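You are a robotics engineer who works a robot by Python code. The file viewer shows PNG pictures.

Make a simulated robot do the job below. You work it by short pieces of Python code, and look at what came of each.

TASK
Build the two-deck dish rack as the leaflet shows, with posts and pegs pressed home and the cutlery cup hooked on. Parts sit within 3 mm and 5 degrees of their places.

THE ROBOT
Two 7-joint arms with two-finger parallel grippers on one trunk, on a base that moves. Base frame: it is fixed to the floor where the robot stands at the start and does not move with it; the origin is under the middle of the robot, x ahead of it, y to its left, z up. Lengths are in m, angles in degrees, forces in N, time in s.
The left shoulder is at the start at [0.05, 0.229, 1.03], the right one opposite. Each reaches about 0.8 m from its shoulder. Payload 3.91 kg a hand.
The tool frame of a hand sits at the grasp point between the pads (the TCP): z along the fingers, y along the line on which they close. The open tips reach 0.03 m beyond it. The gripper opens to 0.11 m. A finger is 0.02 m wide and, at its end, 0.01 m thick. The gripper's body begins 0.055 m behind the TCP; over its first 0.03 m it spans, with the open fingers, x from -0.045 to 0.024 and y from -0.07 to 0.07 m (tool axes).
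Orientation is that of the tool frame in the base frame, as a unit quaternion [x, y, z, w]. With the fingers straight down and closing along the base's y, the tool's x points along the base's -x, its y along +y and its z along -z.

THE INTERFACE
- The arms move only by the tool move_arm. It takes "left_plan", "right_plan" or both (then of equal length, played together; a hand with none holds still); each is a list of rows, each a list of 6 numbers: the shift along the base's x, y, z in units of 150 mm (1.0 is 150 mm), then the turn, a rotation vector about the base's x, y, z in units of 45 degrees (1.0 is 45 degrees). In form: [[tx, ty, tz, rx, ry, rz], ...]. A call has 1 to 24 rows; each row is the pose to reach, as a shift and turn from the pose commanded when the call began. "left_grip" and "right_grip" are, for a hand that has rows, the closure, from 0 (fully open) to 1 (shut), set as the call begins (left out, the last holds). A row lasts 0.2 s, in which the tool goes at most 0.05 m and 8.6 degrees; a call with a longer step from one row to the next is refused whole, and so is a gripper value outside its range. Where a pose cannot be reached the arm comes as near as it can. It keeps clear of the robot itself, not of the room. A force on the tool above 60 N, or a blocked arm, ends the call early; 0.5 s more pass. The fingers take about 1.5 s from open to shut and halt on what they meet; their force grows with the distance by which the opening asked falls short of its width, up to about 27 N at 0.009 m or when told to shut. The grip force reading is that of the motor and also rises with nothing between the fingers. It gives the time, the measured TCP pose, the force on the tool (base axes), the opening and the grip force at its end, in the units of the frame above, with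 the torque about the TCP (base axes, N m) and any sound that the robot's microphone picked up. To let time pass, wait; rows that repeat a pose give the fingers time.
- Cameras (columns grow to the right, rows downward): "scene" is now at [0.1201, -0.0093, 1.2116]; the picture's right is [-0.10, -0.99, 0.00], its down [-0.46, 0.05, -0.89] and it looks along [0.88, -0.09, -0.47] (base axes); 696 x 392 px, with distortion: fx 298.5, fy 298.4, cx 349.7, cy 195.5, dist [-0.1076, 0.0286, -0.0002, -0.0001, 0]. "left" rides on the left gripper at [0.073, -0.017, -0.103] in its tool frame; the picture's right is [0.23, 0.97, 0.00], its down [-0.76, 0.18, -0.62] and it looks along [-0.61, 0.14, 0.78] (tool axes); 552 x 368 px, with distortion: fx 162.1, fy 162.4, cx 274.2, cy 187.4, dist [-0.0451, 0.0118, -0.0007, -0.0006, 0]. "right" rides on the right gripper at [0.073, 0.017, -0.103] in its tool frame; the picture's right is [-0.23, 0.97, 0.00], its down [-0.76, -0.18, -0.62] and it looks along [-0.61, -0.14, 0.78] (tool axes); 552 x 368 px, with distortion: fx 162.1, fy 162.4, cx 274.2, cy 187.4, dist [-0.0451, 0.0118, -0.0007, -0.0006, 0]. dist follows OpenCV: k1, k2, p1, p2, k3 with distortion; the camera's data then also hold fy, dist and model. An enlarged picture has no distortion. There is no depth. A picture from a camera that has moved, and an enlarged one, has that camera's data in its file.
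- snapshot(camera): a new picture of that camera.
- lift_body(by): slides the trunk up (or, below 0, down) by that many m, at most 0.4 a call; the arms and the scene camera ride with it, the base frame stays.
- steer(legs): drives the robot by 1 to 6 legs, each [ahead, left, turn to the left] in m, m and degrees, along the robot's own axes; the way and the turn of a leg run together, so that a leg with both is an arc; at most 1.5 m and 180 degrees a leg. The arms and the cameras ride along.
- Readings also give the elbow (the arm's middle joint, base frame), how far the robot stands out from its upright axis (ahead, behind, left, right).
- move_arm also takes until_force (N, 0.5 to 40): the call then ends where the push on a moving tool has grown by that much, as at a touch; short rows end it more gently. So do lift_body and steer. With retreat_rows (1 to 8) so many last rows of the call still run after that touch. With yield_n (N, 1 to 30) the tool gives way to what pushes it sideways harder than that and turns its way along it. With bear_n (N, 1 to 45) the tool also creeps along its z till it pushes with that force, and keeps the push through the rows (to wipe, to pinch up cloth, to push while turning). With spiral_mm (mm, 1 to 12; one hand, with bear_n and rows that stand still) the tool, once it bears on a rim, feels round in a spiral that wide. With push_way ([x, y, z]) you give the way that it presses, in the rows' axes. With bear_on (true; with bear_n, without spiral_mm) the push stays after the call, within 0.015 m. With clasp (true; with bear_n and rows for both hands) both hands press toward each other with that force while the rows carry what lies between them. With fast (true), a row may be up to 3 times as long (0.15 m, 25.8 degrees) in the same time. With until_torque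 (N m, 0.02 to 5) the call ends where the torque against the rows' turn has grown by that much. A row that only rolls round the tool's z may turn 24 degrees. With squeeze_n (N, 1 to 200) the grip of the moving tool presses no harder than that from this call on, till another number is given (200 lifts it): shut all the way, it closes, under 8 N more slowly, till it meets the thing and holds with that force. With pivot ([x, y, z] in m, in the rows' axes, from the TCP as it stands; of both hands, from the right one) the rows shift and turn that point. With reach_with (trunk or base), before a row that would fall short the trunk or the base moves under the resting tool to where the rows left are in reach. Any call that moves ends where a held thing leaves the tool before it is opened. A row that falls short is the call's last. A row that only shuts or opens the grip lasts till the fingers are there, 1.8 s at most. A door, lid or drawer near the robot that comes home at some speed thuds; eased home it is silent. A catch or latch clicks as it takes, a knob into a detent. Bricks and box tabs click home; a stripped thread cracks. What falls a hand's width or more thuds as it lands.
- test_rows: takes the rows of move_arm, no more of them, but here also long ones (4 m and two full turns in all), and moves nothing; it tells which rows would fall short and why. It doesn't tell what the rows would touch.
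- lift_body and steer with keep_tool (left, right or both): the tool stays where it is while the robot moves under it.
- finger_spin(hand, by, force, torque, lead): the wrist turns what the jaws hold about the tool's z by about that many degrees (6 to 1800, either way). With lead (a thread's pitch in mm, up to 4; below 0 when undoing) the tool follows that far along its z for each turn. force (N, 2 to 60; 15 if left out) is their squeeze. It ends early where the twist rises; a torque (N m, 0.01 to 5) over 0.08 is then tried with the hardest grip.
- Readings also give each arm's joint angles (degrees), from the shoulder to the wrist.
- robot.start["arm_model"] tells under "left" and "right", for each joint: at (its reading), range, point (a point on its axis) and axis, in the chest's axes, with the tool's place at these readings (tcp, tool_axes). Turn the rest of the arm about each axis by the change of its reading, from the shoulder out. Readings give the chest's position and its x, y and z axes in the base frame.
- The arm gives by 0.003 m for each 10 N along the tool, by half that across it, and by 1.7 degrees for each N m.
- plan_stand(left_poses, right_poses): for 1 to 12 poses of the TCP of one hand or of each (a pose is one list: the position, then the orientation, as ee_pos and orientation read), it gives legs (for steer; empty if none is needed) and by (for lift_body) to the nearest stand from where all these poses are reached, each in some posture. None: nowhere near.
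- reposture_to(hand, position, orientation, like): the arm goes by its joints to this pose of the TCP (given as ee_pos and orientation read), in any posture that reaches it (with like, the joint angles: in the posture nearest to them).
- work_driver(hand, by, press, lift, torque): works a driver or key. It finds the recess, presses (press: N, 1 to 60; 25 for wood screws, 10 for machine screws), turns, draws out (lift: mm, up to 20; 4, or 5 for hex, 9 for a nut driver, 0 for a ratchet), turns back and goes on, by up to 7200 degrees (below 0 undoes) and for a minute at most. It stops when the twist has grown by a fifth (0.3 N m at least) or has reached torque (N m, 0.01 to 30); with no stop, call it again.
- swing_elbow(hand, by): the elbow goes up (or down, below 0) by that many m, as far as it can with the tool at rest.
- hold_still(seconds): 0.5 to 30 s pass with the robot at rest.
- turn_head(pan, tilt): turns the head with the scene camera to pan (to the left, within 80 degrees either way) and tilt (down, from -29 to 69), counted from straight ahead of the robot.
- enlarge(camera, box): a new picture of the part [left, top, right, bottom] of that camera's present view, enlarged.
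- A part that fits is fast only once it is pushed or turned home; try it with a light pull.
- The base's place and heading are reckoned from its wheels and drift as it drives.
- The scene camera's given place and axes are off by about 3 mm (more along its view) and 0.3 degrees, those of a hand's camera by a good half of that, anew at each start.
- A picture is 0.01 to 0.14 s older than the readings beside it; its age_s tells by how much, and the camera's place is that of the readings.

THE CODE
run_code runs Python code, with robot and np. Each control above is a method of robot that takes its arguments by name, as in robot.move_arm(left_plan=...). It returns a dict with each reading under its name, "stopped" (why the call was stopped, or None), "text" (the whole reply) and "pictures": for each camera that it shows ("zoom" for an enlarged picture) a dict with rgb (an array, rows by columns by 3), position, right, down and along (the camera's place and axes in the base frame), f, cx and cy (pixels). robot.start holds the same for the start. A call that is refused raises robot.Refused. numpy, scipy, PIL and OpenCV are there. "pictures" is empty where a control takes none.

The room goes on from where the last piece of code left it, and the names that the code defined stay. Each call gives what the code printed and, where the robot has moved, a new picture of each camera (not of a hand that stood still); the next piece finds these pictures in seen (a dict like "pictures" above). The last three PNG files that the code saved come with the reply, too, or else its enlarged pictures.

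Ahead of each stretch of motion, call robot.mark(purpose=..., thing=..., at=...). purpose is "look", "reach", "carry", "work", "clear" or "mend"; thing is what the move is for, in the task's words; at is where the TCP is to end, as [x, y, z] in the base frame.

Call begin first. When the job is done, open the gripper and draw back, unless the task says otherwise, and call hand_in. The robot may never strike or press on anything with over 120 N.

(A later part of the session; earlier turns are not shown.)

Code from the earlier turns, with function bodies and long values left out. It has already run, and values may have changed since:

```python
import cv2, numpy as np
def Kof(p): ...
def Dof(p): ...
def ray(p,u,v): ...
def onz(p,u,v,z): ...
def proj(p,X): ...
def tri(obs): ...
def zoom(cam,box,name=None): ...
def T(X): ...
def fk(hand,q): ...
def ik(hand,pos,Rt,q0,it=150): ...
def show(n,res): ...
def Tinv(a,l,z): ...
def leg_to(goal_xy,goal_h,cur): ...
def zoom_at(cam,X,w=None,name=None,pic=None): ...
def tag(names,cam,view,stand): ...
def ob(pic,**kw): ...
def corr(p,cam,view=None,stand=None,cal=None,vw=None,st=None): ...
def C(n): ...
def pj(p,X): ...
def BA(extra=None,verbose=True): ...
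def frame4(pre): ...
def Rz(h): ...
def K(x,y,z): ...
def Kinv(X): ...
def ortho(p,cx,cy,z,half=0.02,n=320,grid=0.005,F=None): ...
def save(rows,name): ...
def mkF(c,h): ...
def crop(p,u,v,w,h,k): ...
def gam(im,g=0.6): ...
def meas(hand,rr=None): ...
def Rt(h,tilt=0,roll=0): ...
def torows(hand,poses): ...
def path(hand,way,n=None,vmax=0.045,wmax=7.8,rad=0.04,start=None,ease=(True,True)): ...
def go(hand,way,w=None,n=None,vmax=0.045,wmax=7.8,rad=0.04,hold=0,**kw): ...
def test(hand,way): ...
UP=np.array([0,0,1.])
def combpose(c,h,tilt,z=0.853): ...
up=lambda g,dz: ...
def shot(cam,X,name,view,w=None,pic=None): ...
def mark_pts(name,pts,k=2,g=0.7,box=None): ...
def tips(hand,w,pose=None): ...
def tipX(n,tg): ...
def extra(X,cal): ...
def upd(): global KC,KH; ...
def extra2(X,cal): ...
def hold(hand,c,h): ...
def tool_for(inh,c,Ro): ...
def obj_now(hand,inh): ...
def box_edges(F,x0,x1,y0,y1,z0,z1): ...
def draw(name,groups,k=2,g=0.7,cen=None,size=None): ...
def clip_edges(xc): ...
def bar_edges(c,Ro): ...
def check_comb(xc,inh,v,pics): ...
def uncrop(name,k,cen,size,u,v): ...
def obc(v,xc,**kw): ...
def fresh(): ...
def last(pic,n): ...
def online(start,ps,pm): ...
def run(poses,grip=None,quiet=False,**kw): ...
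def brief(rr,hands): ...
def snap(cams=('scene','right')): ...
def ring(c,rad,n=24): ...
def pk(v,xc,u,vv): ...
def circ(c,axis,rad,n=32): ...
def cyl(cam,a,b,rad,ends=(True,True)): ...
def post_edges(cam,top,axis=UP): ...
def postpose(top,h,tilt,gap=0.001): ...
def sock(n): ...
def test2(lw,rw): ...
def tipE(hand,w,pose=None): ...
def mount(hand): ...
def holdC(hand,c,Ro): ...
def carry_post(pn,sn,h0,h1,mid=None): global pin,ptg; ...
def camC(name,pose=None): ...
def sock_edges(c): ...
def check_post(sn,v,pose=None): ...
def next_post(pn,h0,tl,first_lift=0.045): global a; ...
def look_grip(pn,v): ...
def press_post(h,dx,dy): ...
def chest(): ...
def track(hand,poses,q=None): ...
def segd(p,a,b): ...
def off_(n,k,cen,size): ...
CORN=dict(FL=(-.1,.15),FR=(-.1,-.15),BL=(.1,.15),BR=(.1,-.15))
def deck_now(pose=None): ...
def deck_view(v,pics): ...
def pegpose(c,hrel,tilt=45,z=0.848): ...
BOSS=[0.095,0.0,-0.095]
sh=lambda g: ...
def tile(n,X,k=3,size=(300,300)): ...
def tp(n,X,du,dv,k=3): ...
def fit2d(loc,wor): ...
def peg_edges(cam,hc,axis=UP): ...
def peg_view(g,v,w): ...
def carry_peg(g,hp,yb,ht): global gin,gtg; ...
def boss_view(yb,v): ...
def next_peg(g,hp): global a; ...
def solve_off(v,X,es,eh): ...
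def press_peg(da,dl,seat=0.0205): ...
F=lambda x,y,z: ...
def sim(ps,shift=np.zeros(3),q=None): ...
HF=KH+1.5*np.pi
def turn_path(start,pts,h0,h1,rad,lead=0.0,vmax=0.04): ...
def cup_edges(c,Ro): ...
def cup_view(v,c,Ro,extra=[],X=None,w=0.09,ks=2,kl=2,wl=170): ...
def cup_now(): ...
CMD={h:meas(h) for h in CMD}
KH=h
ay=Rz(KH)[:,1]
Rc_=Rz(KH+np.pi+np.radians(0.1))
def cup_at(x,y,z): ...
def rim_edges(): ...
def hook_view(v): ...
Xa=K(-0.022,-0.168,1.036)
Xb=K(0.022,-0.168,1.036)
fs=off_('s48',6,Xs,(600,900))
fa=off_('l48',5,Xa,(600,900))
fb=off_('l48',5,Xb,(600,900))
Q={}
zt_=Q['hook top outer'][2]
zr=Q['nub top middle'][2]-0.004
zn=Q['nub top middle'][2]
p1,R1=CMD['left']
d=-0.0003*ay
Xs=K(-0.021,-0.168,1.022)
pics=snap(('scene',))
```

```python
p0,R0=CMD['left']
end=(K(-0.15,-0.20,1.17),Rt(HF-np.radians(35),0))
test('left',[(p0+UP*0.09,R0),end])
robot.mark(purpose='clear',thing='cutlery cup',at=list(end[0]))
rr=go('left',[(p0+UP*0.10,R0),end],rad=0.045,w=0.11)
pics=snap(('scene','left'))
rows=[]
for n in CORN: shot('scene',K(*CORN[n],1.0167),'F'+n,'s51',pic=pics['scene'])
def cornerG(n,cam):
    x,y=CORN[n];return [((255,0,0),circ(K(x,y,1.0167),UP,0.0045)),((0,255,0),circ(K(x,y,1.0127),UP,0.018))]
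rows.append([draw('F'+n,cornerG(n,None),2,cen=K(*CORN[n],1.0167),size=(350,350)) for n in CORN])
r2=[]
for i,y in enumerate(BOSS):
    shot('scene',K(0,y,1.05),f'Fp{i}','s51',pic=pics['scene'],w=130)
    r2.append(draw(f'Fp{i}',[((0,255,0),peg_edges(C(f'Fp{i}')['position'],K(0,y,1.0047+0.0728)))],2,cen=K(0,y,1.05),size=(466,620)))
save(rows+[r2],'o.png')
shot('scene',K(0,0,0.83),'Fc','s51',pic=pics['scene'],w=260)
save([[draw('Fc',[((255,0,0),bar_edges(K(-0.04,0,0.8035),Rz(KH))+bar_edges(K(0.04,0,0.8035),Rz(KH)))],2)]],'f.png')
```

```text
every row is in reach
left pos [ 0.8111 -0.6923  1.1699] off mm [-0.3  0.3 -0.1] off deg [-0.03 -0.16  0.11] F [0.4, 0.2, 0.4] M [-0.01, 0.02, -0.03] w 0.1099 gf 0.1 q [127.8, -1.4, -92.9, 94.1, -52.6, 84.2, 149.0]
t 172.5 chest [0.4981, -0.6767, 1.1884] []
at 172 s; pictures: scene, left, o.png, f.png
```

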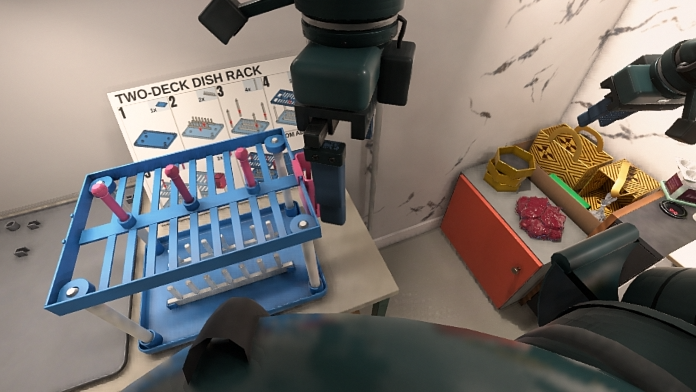

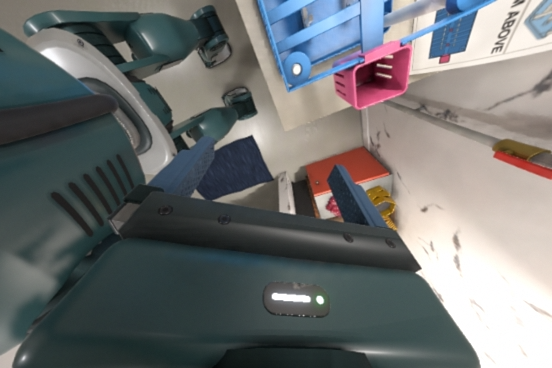

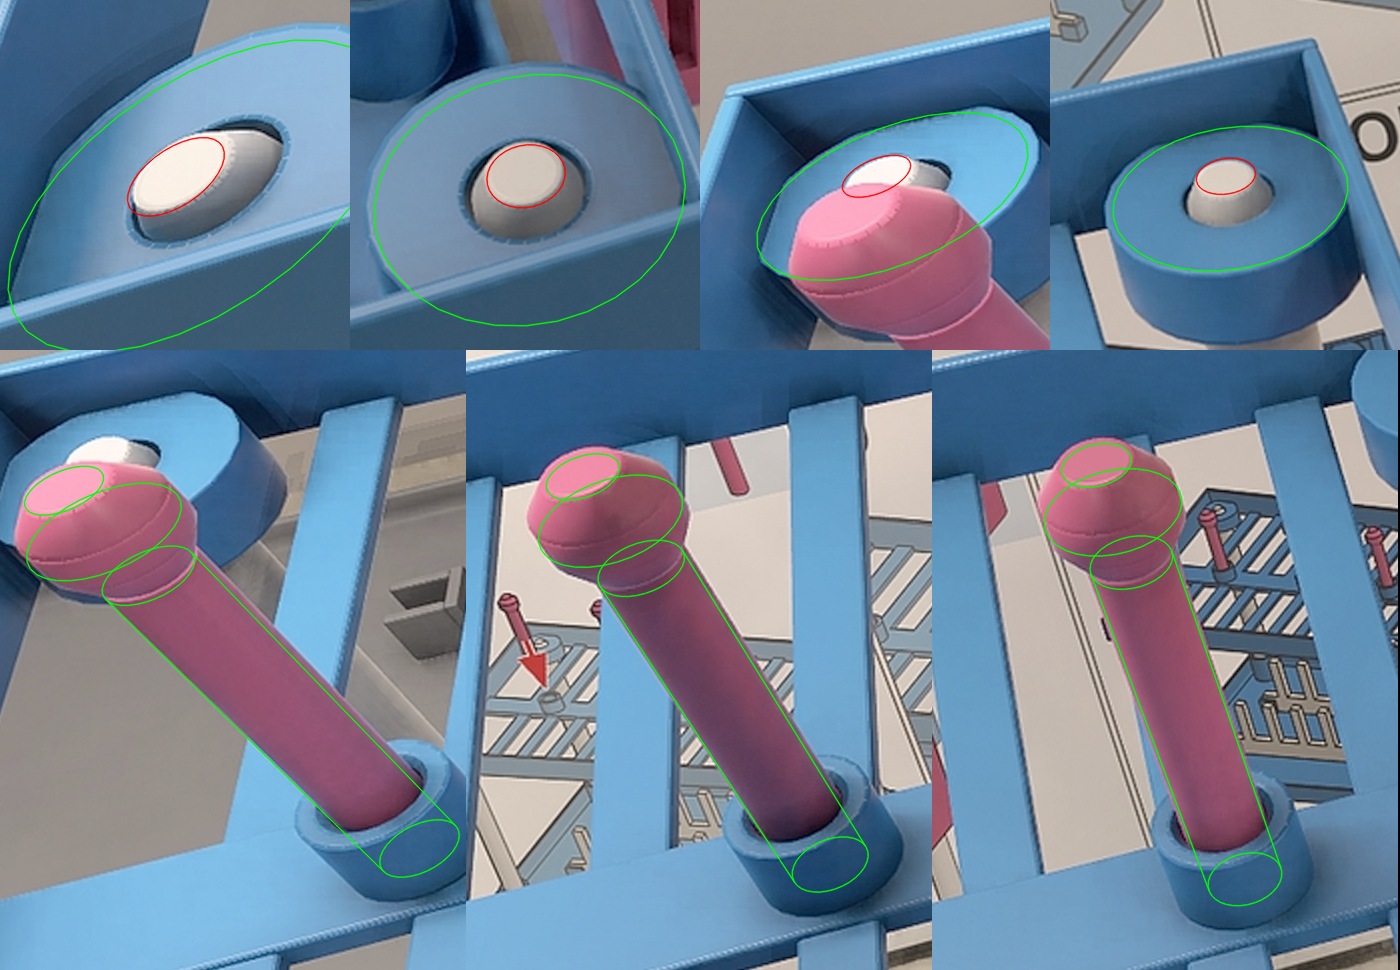

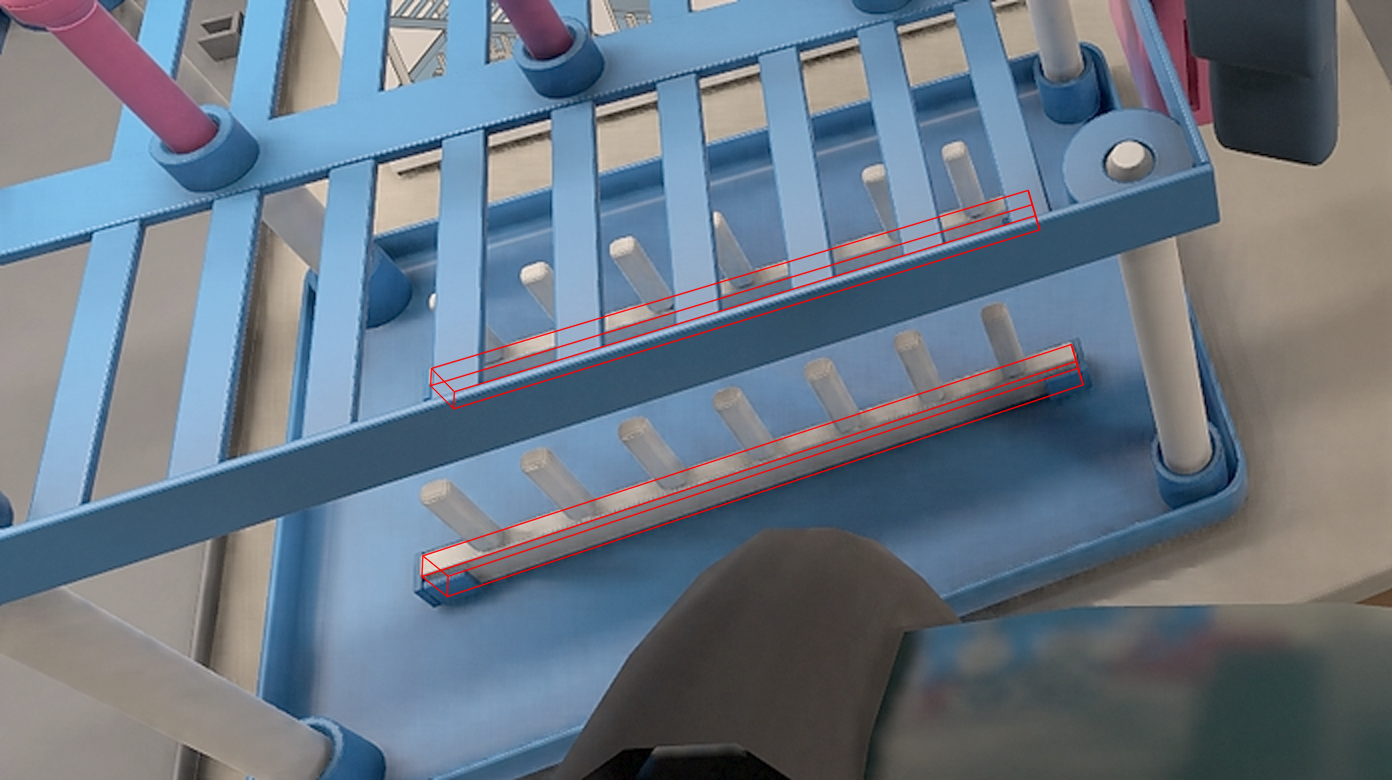

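```python
robot.mark(purpose='clear',thing='dish rack',at=list(CMD['right'][0]))
rr=run({'right':[CMD['right']]},{'right':0.11})
pics=snap(('left',));shot('left',K(0,-0.19,1.0),'Fl','l52',pic=pics['left'],w=130);camC('Fl')
save([[draw('Fl',[((0,0,255),cup_edges(K(0,-0.1982,1.0278),Rc_))]+rim_edges(),2)]],'o.png')
```

```text
right pos [ 0.9729 -1.133   1.0917] off mm [-0.4 -1.8  0. ] off deg [0. 0. 0.] F [0.2, -0.3, -0.2] M [0.0, 0.0, -0.02] w 0.1098 gf 0.0 q [122.7, 112.0, -99.2, 112.6, -101.4, 85.2, -164.5]
t 173.8 chest [0.498, -0.6766, 1.1884] ['left_mean force: [-0.04, 0.09, 0.05]', 'right_mean force: [0.13, -0.06, -0.12]']
at 174 s; pictures: scene, right, o.png
```

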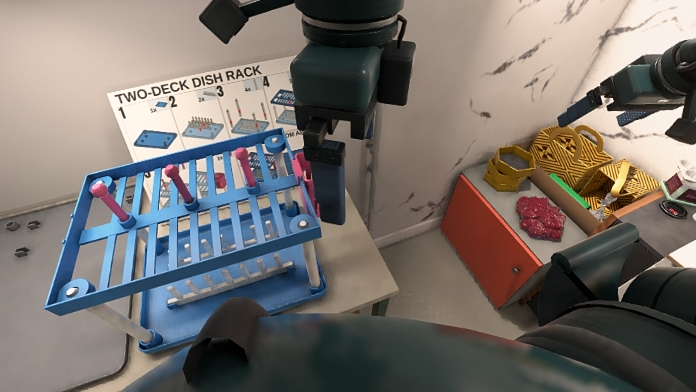

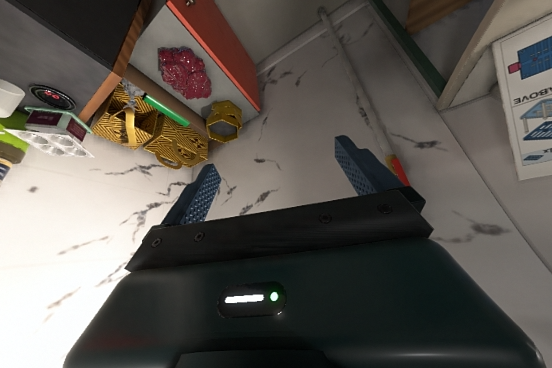

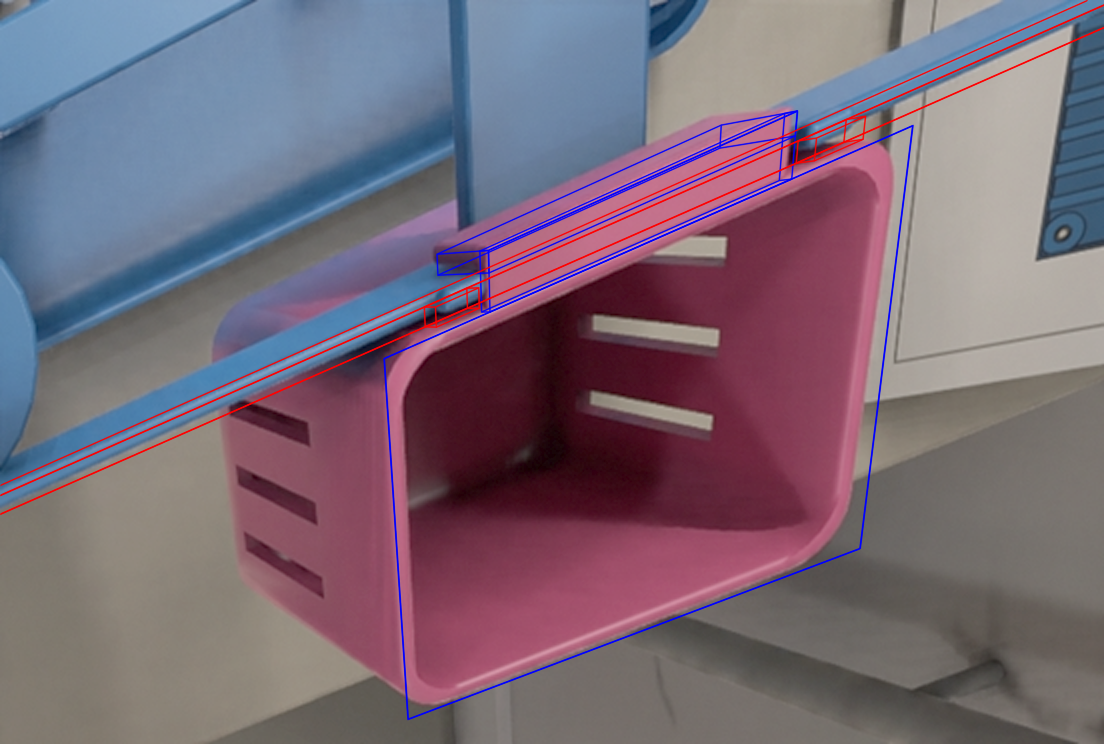

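Request:
hand_in()

```text
Handed in.
```

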